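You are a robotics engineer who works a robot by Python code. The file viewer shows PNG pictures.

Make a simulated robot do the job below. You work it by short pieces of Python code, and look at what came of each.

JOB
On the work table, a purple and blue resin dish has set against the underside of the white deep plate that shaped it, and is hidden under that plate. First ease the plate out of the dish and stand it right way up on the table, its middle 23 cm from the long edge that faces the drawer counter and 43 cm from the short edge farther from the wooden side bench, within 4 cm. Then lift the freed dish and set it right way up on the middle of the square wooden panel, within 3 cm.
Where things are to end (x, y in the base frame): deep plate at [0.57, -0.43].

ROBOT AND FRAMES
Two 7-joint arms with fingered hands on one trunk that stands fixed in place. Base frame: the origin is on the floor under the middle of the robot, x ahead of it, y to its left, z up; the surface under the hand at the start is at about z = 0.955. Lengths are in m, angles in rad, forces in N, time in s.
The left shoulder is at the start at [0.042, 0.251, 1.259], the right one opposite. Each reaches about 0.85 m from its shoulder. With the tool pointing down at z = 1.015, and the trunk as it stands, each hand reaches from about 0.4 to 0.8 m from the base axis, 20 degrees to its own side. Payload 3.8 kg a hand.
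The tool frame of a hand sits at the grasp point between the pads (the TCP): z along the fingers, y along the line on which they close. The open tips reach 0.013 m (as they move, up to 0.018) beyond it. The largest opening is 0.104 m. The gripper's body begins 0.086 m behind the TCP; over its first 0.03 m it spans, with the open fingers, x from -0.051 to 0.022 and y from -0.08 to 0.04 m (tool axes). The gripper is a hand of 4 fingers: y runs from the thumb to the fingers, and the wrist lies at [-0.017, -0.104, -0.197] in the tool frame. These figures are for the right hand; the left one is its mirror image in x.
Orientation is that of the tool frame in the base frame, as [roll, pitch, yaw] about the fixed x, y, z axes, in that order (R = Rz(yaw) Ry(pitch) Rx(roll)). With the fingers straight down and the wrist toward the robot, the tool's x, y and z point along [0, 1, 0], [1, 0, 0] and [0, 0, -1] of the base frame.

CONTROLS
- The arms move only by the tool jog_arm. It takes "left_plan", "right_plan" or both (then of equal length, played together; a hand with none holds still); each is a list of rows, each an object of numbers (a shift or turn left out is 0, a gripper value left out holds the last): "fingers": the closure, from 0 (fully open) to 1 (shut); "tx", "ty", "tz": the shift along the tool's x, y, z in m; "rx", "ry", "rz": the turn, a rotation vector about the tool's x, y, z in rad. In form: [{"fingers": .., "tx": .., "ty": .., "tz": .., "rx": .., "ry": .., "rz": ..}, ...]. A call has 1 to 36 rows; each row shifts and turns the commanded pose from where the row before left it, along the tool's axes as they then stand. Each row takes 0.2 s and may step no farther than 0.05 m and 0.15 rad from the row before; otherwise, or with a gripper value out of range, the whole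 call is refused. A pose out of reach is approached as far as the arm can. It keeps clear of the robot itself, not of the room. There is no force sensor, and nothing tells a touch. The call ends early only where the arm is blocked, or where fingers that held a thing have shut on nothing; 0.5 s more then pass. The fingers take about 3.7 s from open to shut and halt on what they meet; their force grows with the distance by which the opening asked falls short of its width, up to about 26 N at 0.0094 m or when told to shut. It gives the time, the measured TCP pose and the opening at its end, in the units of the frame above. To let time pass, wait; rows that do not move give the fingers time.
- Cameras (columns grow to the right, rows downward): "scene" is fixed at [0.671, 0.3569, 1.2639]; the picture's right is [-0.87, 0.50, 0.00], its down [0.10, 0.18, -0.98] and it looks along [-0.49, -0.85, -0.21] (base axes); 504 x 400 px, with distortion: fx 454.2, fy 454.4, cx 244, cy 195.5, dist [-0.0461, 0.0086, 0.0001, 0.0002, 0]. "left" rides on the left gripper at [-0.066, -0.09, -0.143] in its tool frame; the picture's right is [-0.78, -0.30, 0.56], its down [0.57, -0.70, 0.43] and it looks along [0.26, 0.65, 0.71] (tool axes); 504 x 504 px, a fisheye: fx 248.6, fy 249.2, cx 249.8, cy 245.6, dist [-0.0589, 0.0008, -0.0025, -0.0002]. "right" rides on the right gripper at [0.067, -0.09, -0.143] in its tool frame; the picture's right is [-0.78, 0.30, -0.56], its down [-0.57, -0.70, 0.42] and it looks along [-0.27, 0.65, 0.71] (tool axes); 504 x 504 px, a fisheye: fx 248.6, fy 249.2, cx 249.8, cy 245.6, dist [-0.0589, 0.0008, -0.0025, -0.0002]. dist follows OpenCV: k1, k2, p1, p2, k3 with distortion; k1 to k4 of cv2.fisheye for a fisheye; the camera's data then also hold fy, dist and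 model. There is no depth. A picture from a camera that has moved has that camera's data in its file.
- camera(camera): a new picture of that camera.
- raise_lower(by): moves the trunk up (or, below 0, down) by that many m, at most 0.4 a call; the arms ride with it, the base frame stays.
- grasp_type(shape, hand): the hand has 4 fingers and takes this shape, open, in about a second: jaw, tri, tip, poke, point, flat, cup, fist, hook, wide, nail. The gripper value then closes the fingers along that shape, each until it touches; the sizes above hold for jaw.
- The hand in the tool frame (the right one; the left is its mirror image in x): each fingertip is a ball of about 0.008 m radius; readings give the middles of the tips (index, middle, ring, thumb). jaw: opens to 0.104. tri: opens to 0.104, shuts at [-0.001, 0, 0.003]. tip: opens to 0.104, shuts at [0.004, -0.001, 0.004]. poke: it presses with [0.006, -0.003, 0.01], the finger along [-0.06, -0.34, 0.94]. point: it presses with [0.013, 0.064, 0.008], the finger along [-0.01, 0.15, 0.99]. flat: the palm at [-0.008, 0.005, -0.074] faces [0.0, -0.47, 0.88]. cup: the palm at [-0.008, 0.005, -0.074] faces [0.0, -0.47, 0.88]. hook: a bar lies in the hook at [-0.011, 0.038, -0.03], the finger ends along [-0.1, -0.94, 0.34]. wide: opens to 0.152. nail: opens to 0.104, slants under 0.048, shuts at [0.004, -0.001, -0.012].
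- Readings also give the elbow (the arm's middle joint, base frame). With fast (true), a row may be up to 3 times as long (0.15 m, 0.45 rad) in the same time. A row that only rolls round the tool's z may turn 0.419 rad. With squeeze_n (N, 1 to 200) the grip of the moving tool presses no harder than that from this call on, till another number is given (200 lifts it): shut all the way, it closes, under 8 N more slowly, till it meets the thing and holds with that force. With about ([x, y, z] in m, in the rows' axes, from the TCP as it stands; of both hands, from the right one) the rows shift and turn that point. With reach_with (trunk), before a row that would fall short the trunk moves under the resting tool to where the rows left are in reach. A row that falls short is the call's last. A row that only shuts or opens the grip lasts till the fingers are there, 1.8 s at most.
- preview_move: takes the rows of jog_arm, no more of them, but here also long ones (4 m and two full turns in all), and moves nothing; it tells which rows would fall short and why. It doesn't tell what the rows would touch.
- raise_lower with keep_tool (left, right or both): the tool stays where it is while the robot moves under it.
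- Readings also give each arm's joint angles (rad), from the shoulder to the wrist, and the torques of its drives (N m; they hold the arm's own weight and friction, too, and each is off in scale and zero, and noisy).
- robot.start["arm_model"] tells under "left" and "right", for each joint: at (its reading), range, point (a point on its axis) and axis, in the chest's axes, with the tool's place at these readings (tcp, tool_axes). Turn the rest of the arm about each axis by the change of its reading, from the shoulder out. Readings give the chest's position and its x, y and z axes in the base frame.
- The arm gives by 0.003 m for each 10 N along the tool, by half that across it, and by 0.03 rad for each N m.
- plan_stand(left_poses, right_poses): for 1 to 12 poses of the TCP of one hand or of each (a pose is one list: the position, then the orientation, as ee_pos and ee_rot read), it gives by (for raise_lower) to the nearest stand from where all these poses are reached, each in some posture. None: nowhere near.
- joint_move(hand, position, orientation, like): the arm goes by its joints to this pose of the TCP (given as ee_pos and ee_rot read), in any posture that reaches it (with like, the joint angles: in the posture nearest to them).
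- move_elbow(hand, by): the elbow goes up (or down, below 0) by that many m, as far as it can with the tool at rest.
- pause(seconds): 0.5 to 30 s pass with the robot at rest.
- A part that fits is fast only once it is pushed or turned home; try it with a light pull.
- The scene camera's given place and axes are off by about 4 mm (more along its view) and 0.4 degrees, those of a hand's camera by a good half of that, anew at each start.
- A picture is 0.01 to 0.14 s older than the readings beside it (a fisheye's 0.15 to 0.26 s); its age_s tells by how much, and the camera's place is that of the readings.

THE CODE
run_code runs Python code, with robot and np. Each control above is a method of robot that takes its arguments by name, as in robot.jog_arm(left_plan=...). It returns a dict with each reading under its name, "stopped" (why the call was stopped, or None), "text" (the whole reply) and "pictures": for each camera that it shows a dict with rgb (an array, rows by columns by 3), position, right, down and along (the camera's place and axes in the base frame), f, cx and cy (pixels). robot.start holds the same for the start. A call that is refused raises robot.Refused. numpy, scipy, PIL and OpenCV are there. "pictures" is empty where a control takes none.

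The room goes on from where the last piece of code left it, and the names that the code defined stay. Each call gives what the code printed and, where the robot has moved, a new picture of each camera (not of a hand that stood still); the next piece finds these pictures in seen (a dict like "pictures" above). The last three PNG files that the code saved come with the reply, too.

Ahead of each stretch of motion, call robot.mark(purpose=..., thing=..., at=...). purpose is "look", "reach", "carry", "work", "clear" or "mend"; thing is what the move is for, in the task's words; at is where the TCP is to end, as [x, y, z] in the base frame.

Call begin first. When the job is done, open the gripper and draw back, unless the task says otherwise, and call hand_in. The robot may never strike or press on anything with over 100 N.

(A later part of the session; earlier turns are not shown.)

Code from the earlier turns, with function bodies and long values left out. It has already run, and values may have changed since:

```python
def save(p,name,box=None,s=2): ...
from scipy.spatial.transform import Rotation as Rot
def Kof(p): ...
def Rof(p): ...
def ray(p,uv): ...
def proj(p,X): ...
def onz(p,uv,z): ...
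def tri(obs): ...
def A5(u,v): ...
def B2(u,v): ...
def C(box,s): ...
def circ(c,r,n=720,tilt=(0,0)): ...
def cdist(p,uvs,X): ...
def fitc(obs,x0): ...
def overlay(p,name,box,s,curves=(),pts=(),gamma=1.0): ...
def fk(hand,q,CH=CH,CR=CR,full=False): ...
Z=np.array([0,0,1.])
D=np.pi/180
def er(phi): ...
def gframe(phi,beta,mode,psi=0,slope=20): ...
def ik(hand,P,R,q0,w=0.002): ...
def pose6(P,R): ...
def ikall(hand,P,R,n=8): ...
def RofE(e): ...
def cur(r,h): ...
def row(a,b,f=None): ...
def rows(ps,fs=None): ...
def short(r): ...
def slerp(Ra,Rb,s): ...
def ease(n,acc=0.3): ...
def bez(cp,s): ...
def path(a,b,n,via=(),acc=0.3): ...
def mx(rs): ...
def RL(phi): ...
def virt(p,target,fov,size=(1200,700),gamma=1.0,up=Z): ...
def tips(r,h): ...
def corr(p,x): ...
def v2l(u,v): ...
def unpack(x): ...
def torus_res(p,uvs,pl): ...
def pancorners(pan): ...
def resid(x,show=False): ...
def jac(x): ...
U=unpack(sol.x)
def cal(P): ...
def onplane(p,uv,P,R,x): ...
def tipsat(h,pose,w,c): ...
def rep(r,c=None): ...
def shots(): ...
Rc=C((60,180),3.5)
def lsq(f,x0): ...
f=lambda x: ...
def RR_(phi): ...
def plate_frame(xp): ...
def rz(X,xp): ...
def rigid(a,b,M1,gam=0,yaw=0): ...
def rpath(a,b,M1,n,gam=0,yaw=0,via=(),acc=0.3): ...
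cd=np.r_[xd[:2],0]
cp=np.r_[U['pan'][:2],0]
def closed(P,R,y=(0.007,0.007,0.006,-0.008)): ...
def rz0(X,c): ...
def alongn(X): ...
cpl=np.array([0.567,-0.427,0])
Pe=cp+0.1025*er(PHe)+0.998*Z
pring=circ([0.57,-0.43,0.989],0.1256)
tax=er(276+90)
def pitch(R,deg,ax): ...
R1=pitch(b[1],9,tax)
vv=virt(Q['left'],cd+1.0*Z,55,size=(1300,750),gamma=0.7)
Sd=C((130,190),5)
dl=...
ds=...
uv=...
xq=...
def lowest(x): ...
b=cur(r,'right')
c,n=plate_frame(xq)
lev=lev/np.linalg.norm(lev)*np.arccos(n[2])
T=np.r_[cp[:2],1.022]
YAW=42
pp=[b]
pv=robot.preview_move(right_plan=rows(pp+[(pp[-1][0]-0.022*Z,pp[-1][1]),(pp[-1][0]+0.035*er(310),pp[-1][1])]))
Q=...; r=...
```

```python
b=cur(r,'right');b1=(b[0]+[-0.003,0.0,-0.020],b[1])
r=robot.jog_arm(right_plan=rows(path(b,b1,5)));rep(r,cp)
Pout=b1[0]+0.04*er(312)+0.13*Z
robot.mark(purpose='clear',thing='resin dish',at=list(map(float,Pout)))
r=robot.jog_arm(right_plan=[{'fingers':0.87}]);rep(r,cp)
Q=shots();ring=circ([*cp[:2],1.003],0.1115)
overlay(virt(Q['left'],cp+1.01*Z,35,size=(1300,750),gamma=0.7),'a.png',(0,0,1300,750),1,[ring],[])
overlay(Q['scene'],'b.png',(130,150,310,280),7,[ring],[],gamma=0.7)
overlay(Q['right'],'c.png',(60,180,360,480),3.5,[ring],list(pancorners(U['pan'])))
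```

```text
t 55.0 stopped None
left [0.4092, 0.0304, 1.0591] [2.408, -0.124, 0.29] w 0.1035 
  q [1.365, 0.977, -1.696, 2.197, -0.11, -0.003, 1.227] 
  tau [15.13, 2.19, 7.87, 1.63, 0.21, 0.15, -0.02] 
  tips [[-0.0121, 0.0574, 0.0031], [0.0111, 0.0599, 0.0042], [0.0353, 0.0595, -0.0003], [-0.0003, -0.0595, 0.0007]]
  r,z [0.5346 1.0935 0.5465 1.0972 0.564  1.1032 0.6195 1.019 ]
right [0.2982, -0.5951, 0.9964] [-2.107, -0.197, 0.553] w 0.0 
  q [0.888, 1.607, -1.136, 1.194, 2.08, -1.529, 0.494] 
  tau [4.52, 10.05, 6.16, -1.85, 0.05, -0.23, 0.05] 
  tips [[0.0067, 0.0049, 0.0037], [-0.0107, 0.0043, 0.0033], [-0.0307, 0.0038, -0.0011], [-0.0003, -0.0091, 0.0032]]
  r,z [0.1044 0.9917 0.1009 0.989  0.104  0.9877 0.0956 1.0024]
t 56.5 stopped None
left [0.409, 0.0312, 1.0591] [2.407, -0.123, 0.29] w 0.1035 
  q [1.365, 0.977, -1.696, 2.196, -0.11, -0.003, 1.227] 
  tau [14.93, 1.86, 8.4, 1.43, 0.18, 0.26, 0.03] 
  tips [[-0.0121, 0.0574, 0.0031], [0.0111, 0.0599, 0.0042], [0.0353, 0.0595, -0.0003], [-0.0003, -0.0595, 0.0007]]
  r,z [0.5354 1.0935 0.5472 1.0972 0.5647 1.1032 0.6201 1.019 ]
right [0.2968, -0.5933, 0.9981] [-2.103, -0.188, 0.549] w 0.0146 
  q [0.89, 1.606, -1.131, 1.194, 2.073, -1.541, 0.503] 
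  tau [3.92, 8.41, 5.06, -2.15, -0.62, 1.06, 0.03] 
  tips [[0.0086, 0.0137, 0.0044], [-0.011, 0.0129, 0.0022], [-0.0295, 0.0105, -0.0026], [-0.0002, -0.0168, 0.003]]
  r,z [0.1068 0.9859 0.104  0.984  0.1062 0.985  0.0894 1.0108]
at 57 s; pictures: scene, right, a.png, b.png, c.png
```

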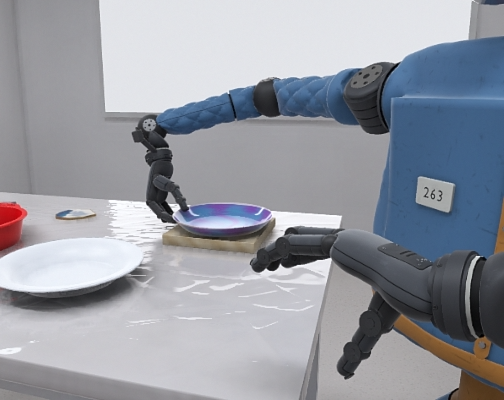

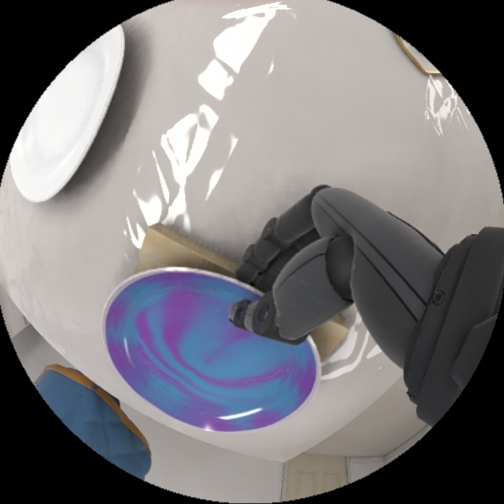

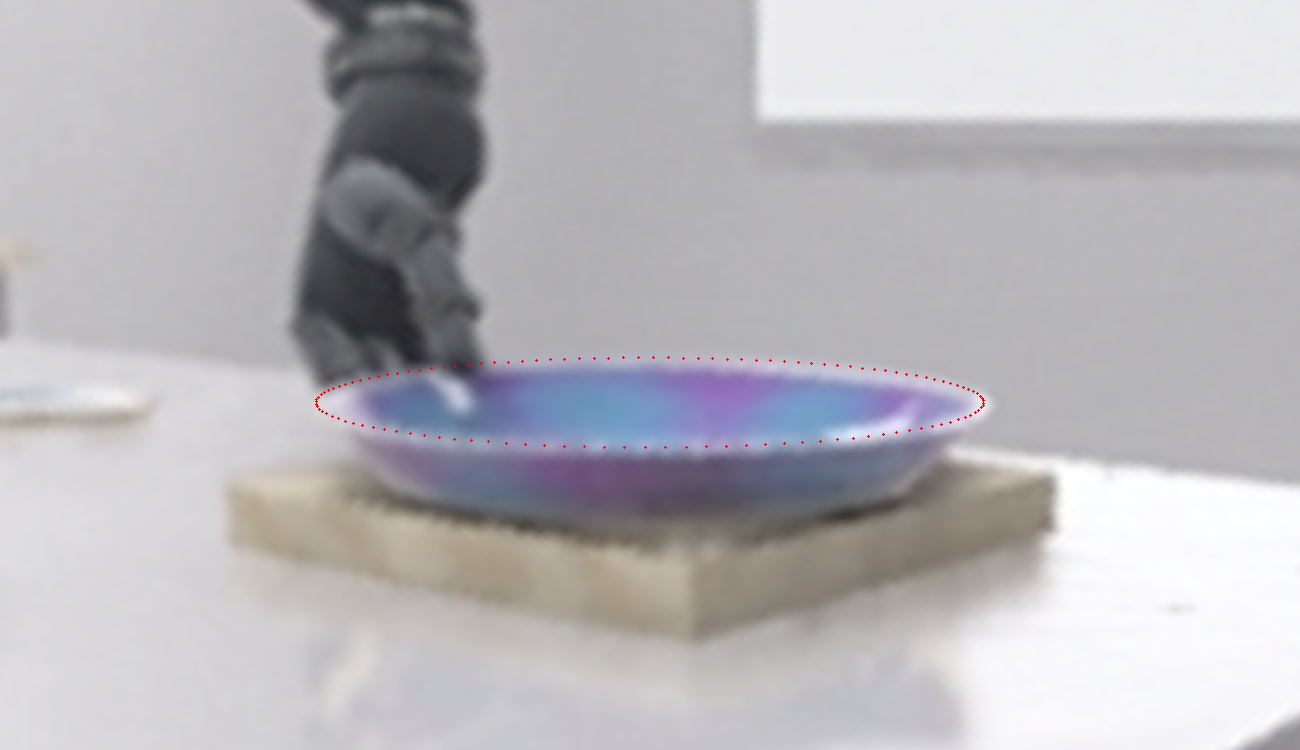

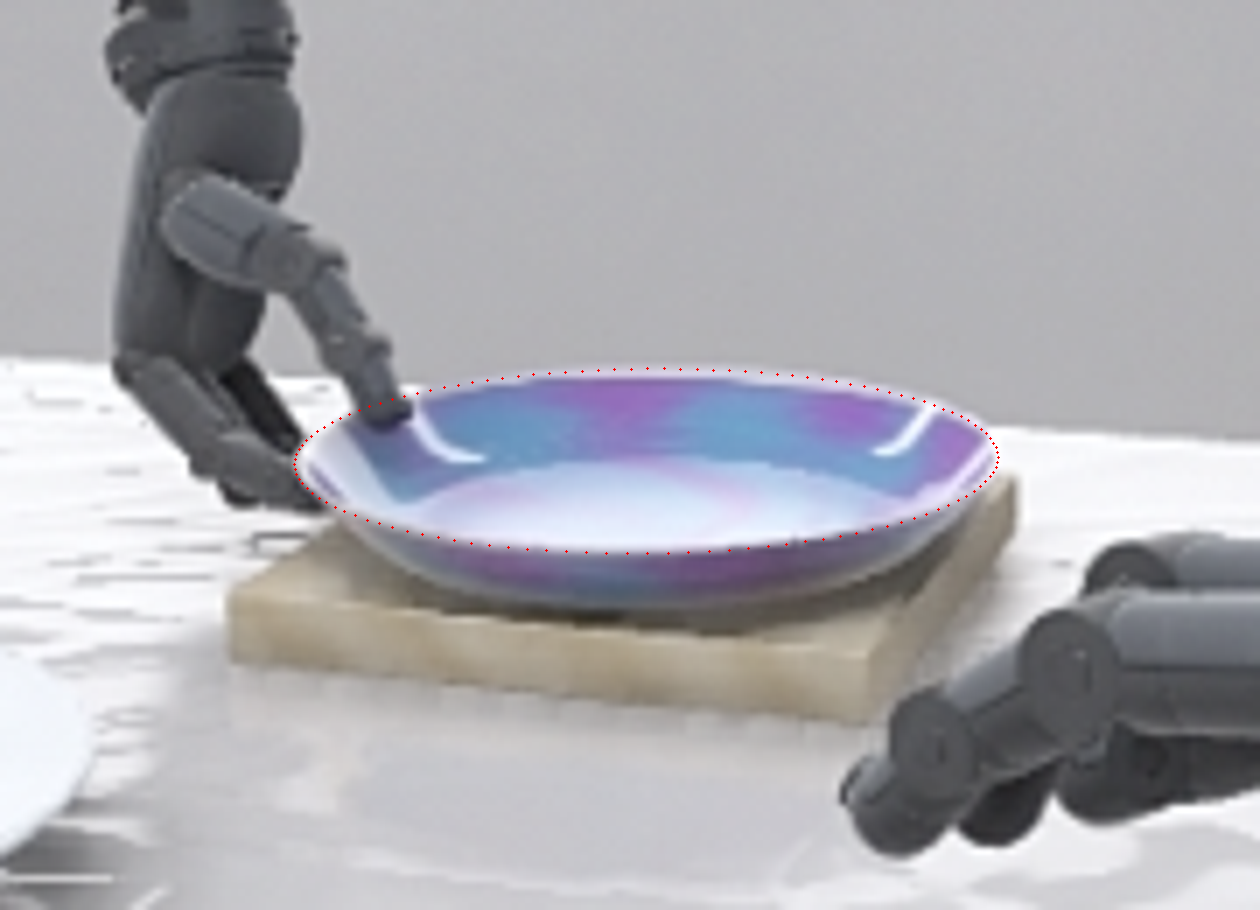

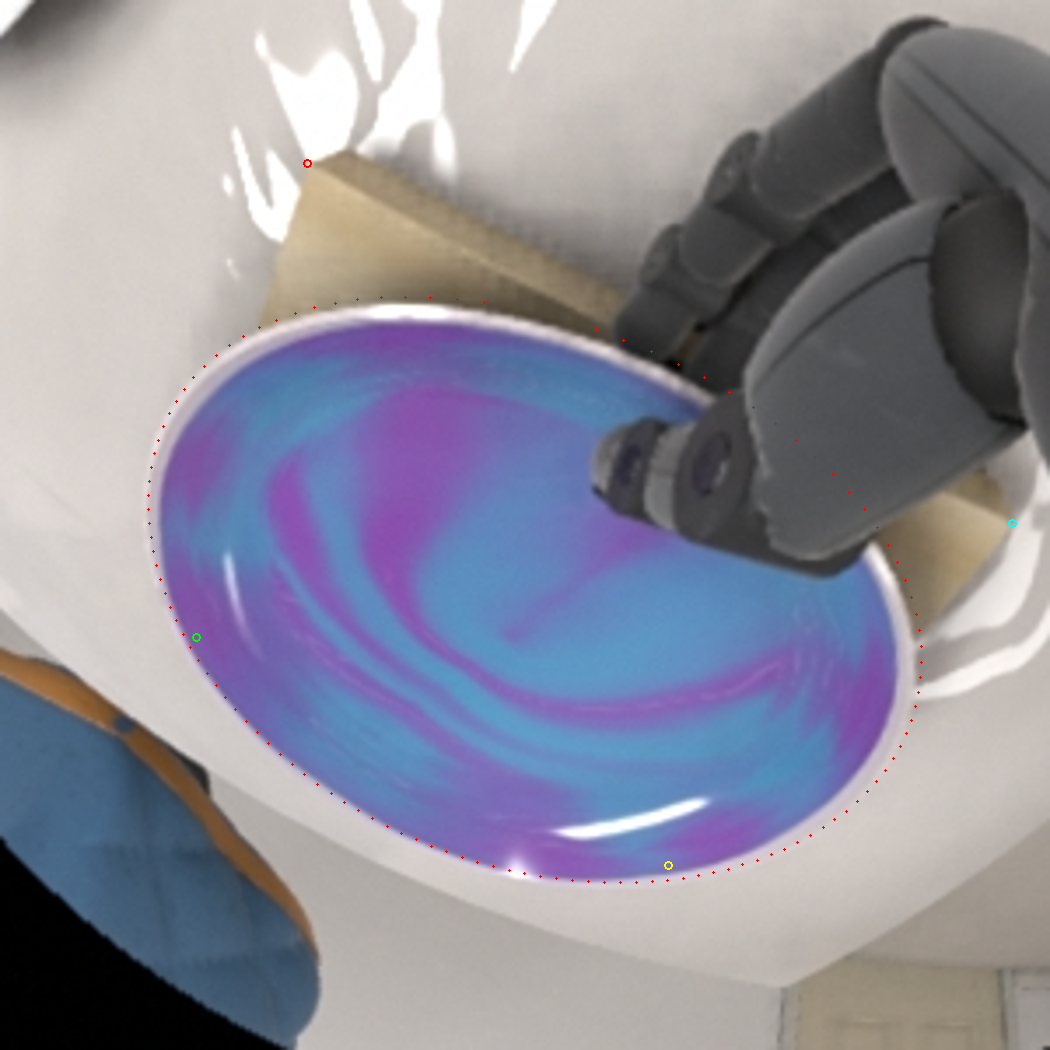

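```python
b=cur(r,'right');e=er(312)
Pout=b[0]+0.045*e+0.14*Z
pp=path(b,(Pout,pitch(b[1],-12,er(312+90))),14,via=[b[0]+0.035*e+0.016*Z,b[0]+0.05*e+0.04*Z])
fs=[0.87,0.87,0.87,0.85,0.79,0.72,0.64,0.55,0.45,0.35,0.25,0.15,0.05,0.0]
for (P,R),f in zip(pp[1:],fs):
    y=0.008+0.052*(1-f);print(f,rz0(closed(P,R,(y,y,y,-y)),cp).ravel())
pv=robot.preview_move(right_plan=rows(pp));print(short(pv))
if 'every row is in reach' in pv['text']:
    r=robot.jog_arm(right_plan=rows(pp,fs)+[{'fingers':0.0}]);rep(r,cp)
    Q=shots()
    overlay(virt(Q['left'],[0.40,-0.47,1.0],65,size=(1300,650),gamma=0.8),'a.png',(0,0,1300,650),1,[ring,pring],list(pancorners(U['pan'])))
    overlay(Q['scene'],'b.png',(0,130,330,320),4.2,[ring,pring],list(pancorners(U['pan'])),gamma=0.8)
    overlay(Q['right'],'c.png',(0,0,504,504),2.2,[ring,pring],list(pancorners(U['pan'])))
```

```text
0.87 [0.1088 0.9857 0.1056 0.9826 0.1073 0.9806 0.0926 1.0102]
0.87 [0.1126 0.9876 0.1094 0.9845 0.1111 0.9824 0.0962 1.0119]
0.87 [0.1185 0.9909 0.1154 0.9878 0.117  0.9857 0.1019 1.015 ]
0.85 [0.1266 0.9952 0.1236 0.9921 0.125  0.99   0.1085 1.0208]
0.79 [0.1364 1.0002 0.1335 0.997  0.1348 0.9949 0.1141 1.0305]
0.72 [0.1454 1.0066 0.1425 1.0033 0.1437 1.0012 0.1181 1.0422]
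0.64 [0.1535 1.0149 0.1507 1.0116 0.1518 1.0094 0.1204 1.0565]
0.55 [0.1609 1.0255 0.1581 1.0222 0.1591 1.02   0.121  1.0736]
0.45 [0.1675 1.0389 0.1648 1.0355 0.1658 1.0333 0.1198 1.0941]
0.35 [0.173  1.056  0.1704 1.0525 0.1713 1.0503 0.1173 1.1179]
0.25 [0.1774 1.0726 0.1748 1.0692 0.1757 1.067  0.1135 1.1412]
0.15 [0.1811 1.0854 0.1785 1.0818 0.1793 1.0796 0.1092 1.1606]
0.05 [0.1846 1.0923 0.182  1.0888 0.1828 1.0866 0.1049 1.1745]
0.0 [0.1863 1.0941 0.1837 1.0906 0.1845 1.0884 0.1028 1.1799]
every row is in reach
t 60.0 stopped None
left [0.4102, 0.0307, 1.0583] [2.408, -0.124, 0.292] w 0.1035 
  q [1.365, 0.977, -1.696, 2.197, -0.108, -0.005, 1.227] 
  tau [15.49, 2.7, 8.4, 1.84, 0.21, 0.18, 0.02] 
  tips [[-0.0121, 0.0574, 0.0031], [0.0111, 0.0599, 0.0042], [0.0353, 0.0595, -0.0003], [-0.0003, -0.0595, 0.0007]]
  r,z [0.5353 1.0927 0.5472 1.0964 0.5647 1.1024 0.62   1.0182]
right [0.3291, -0.6279, 1.1356] [-2.317, -0.232, 0.596] w 0.0968 
  q [1.14, 1.59, -0.82, 1.157, 1.773, -1.84, 0.588] 
  tau [6.09, 7.2, 7.48, -0.43, 0.24, 0.11, 0.04] 
  tips [[0.0127, 0.0597, 0.0029], [-0.01, 0.0589, 0.0043], [-0.0355, 0.0592, -0.0001], [0.0003, -0.0598, 0.0008]]
  r,z [0.1905 1.0939 0.1847 1.0884 0.1864 1.0852 0.106  1.1779]
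at 60 s; pictures: scene, right, a.png, b.png, c.png
```

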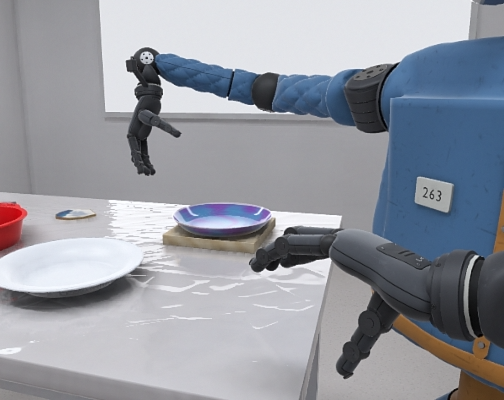

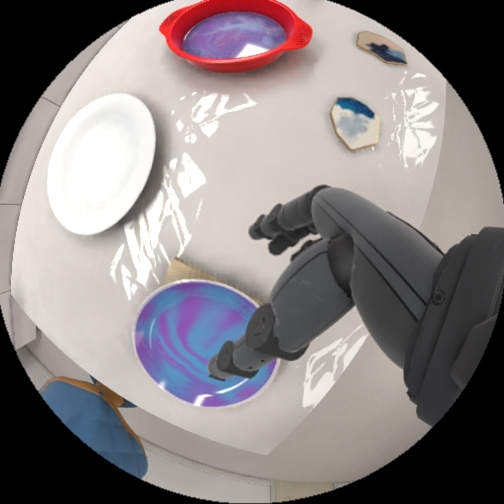

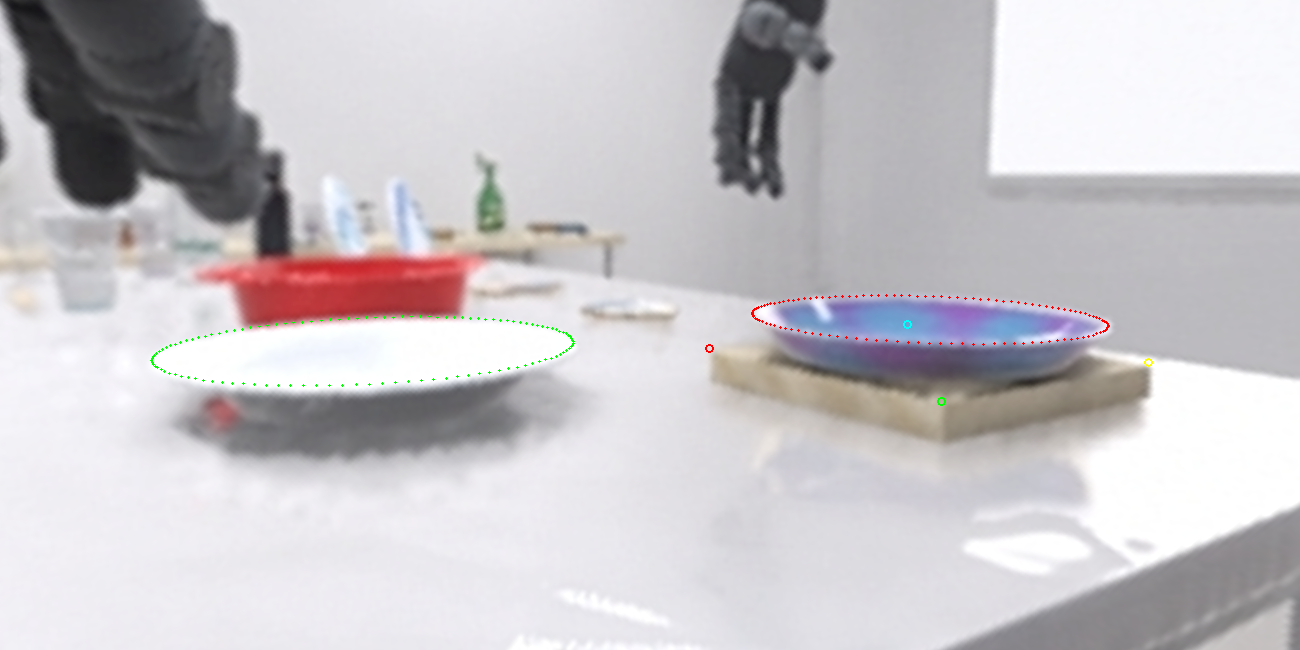

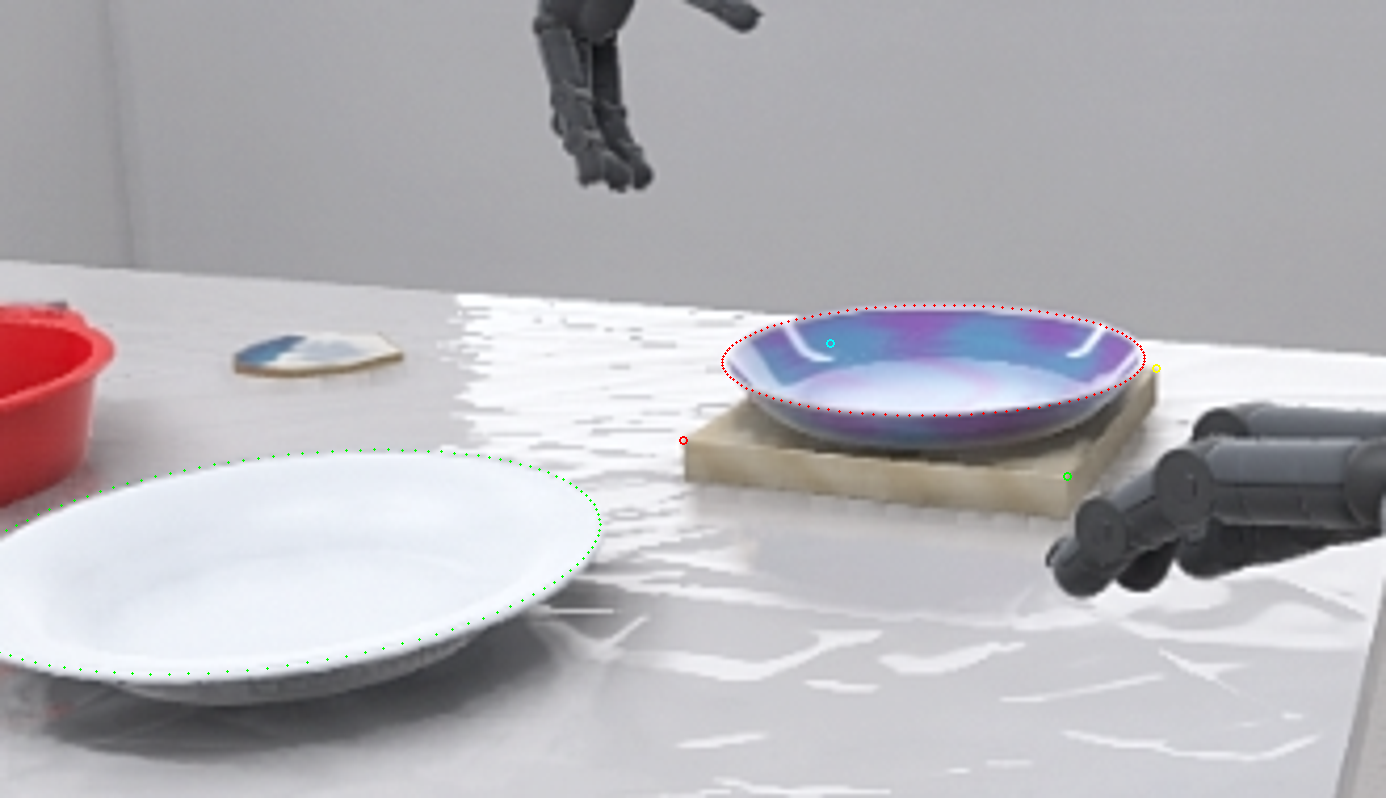

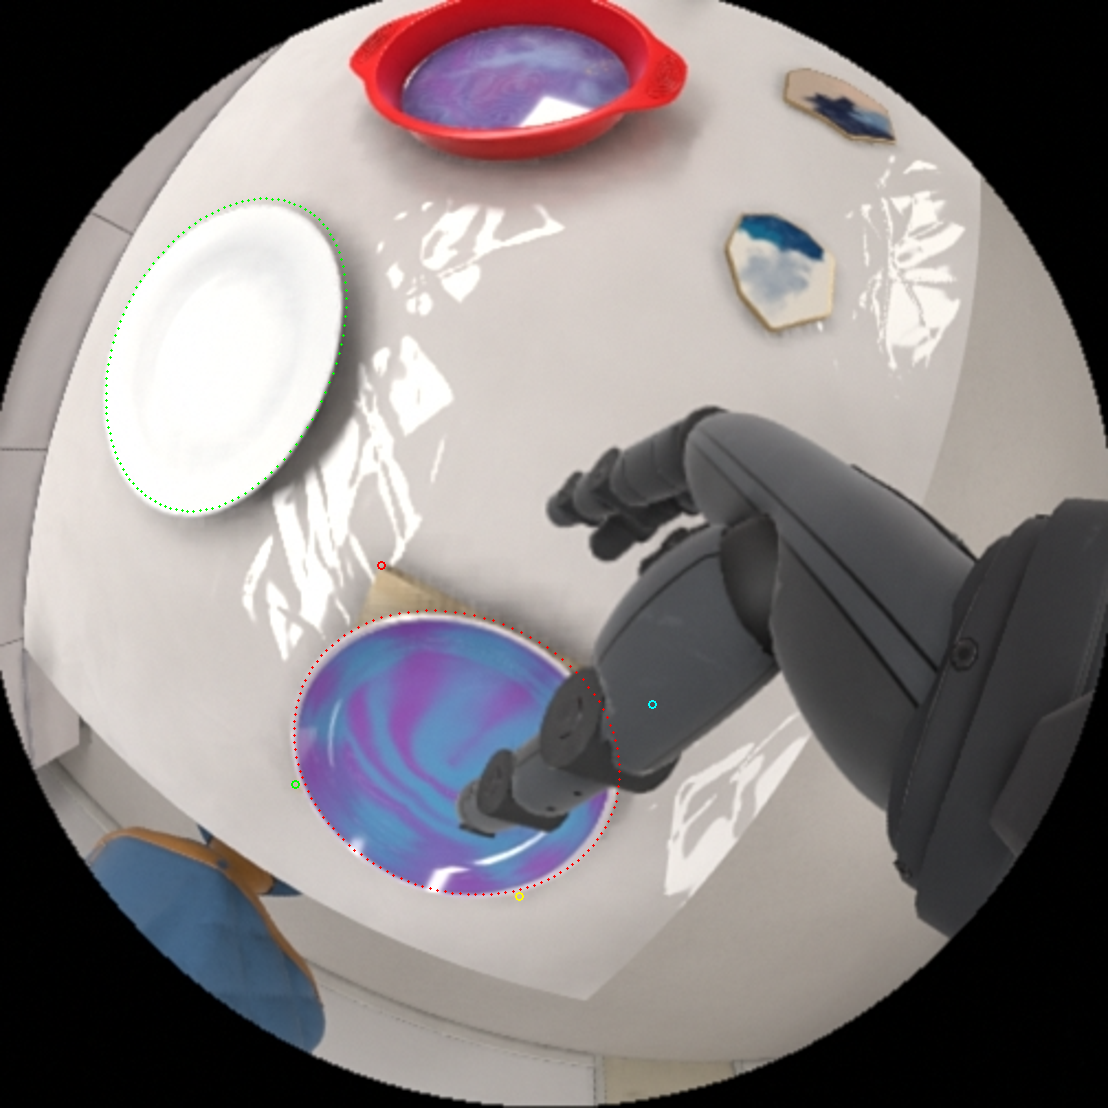

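Request:
hand_in()

```text
Handed in.
```

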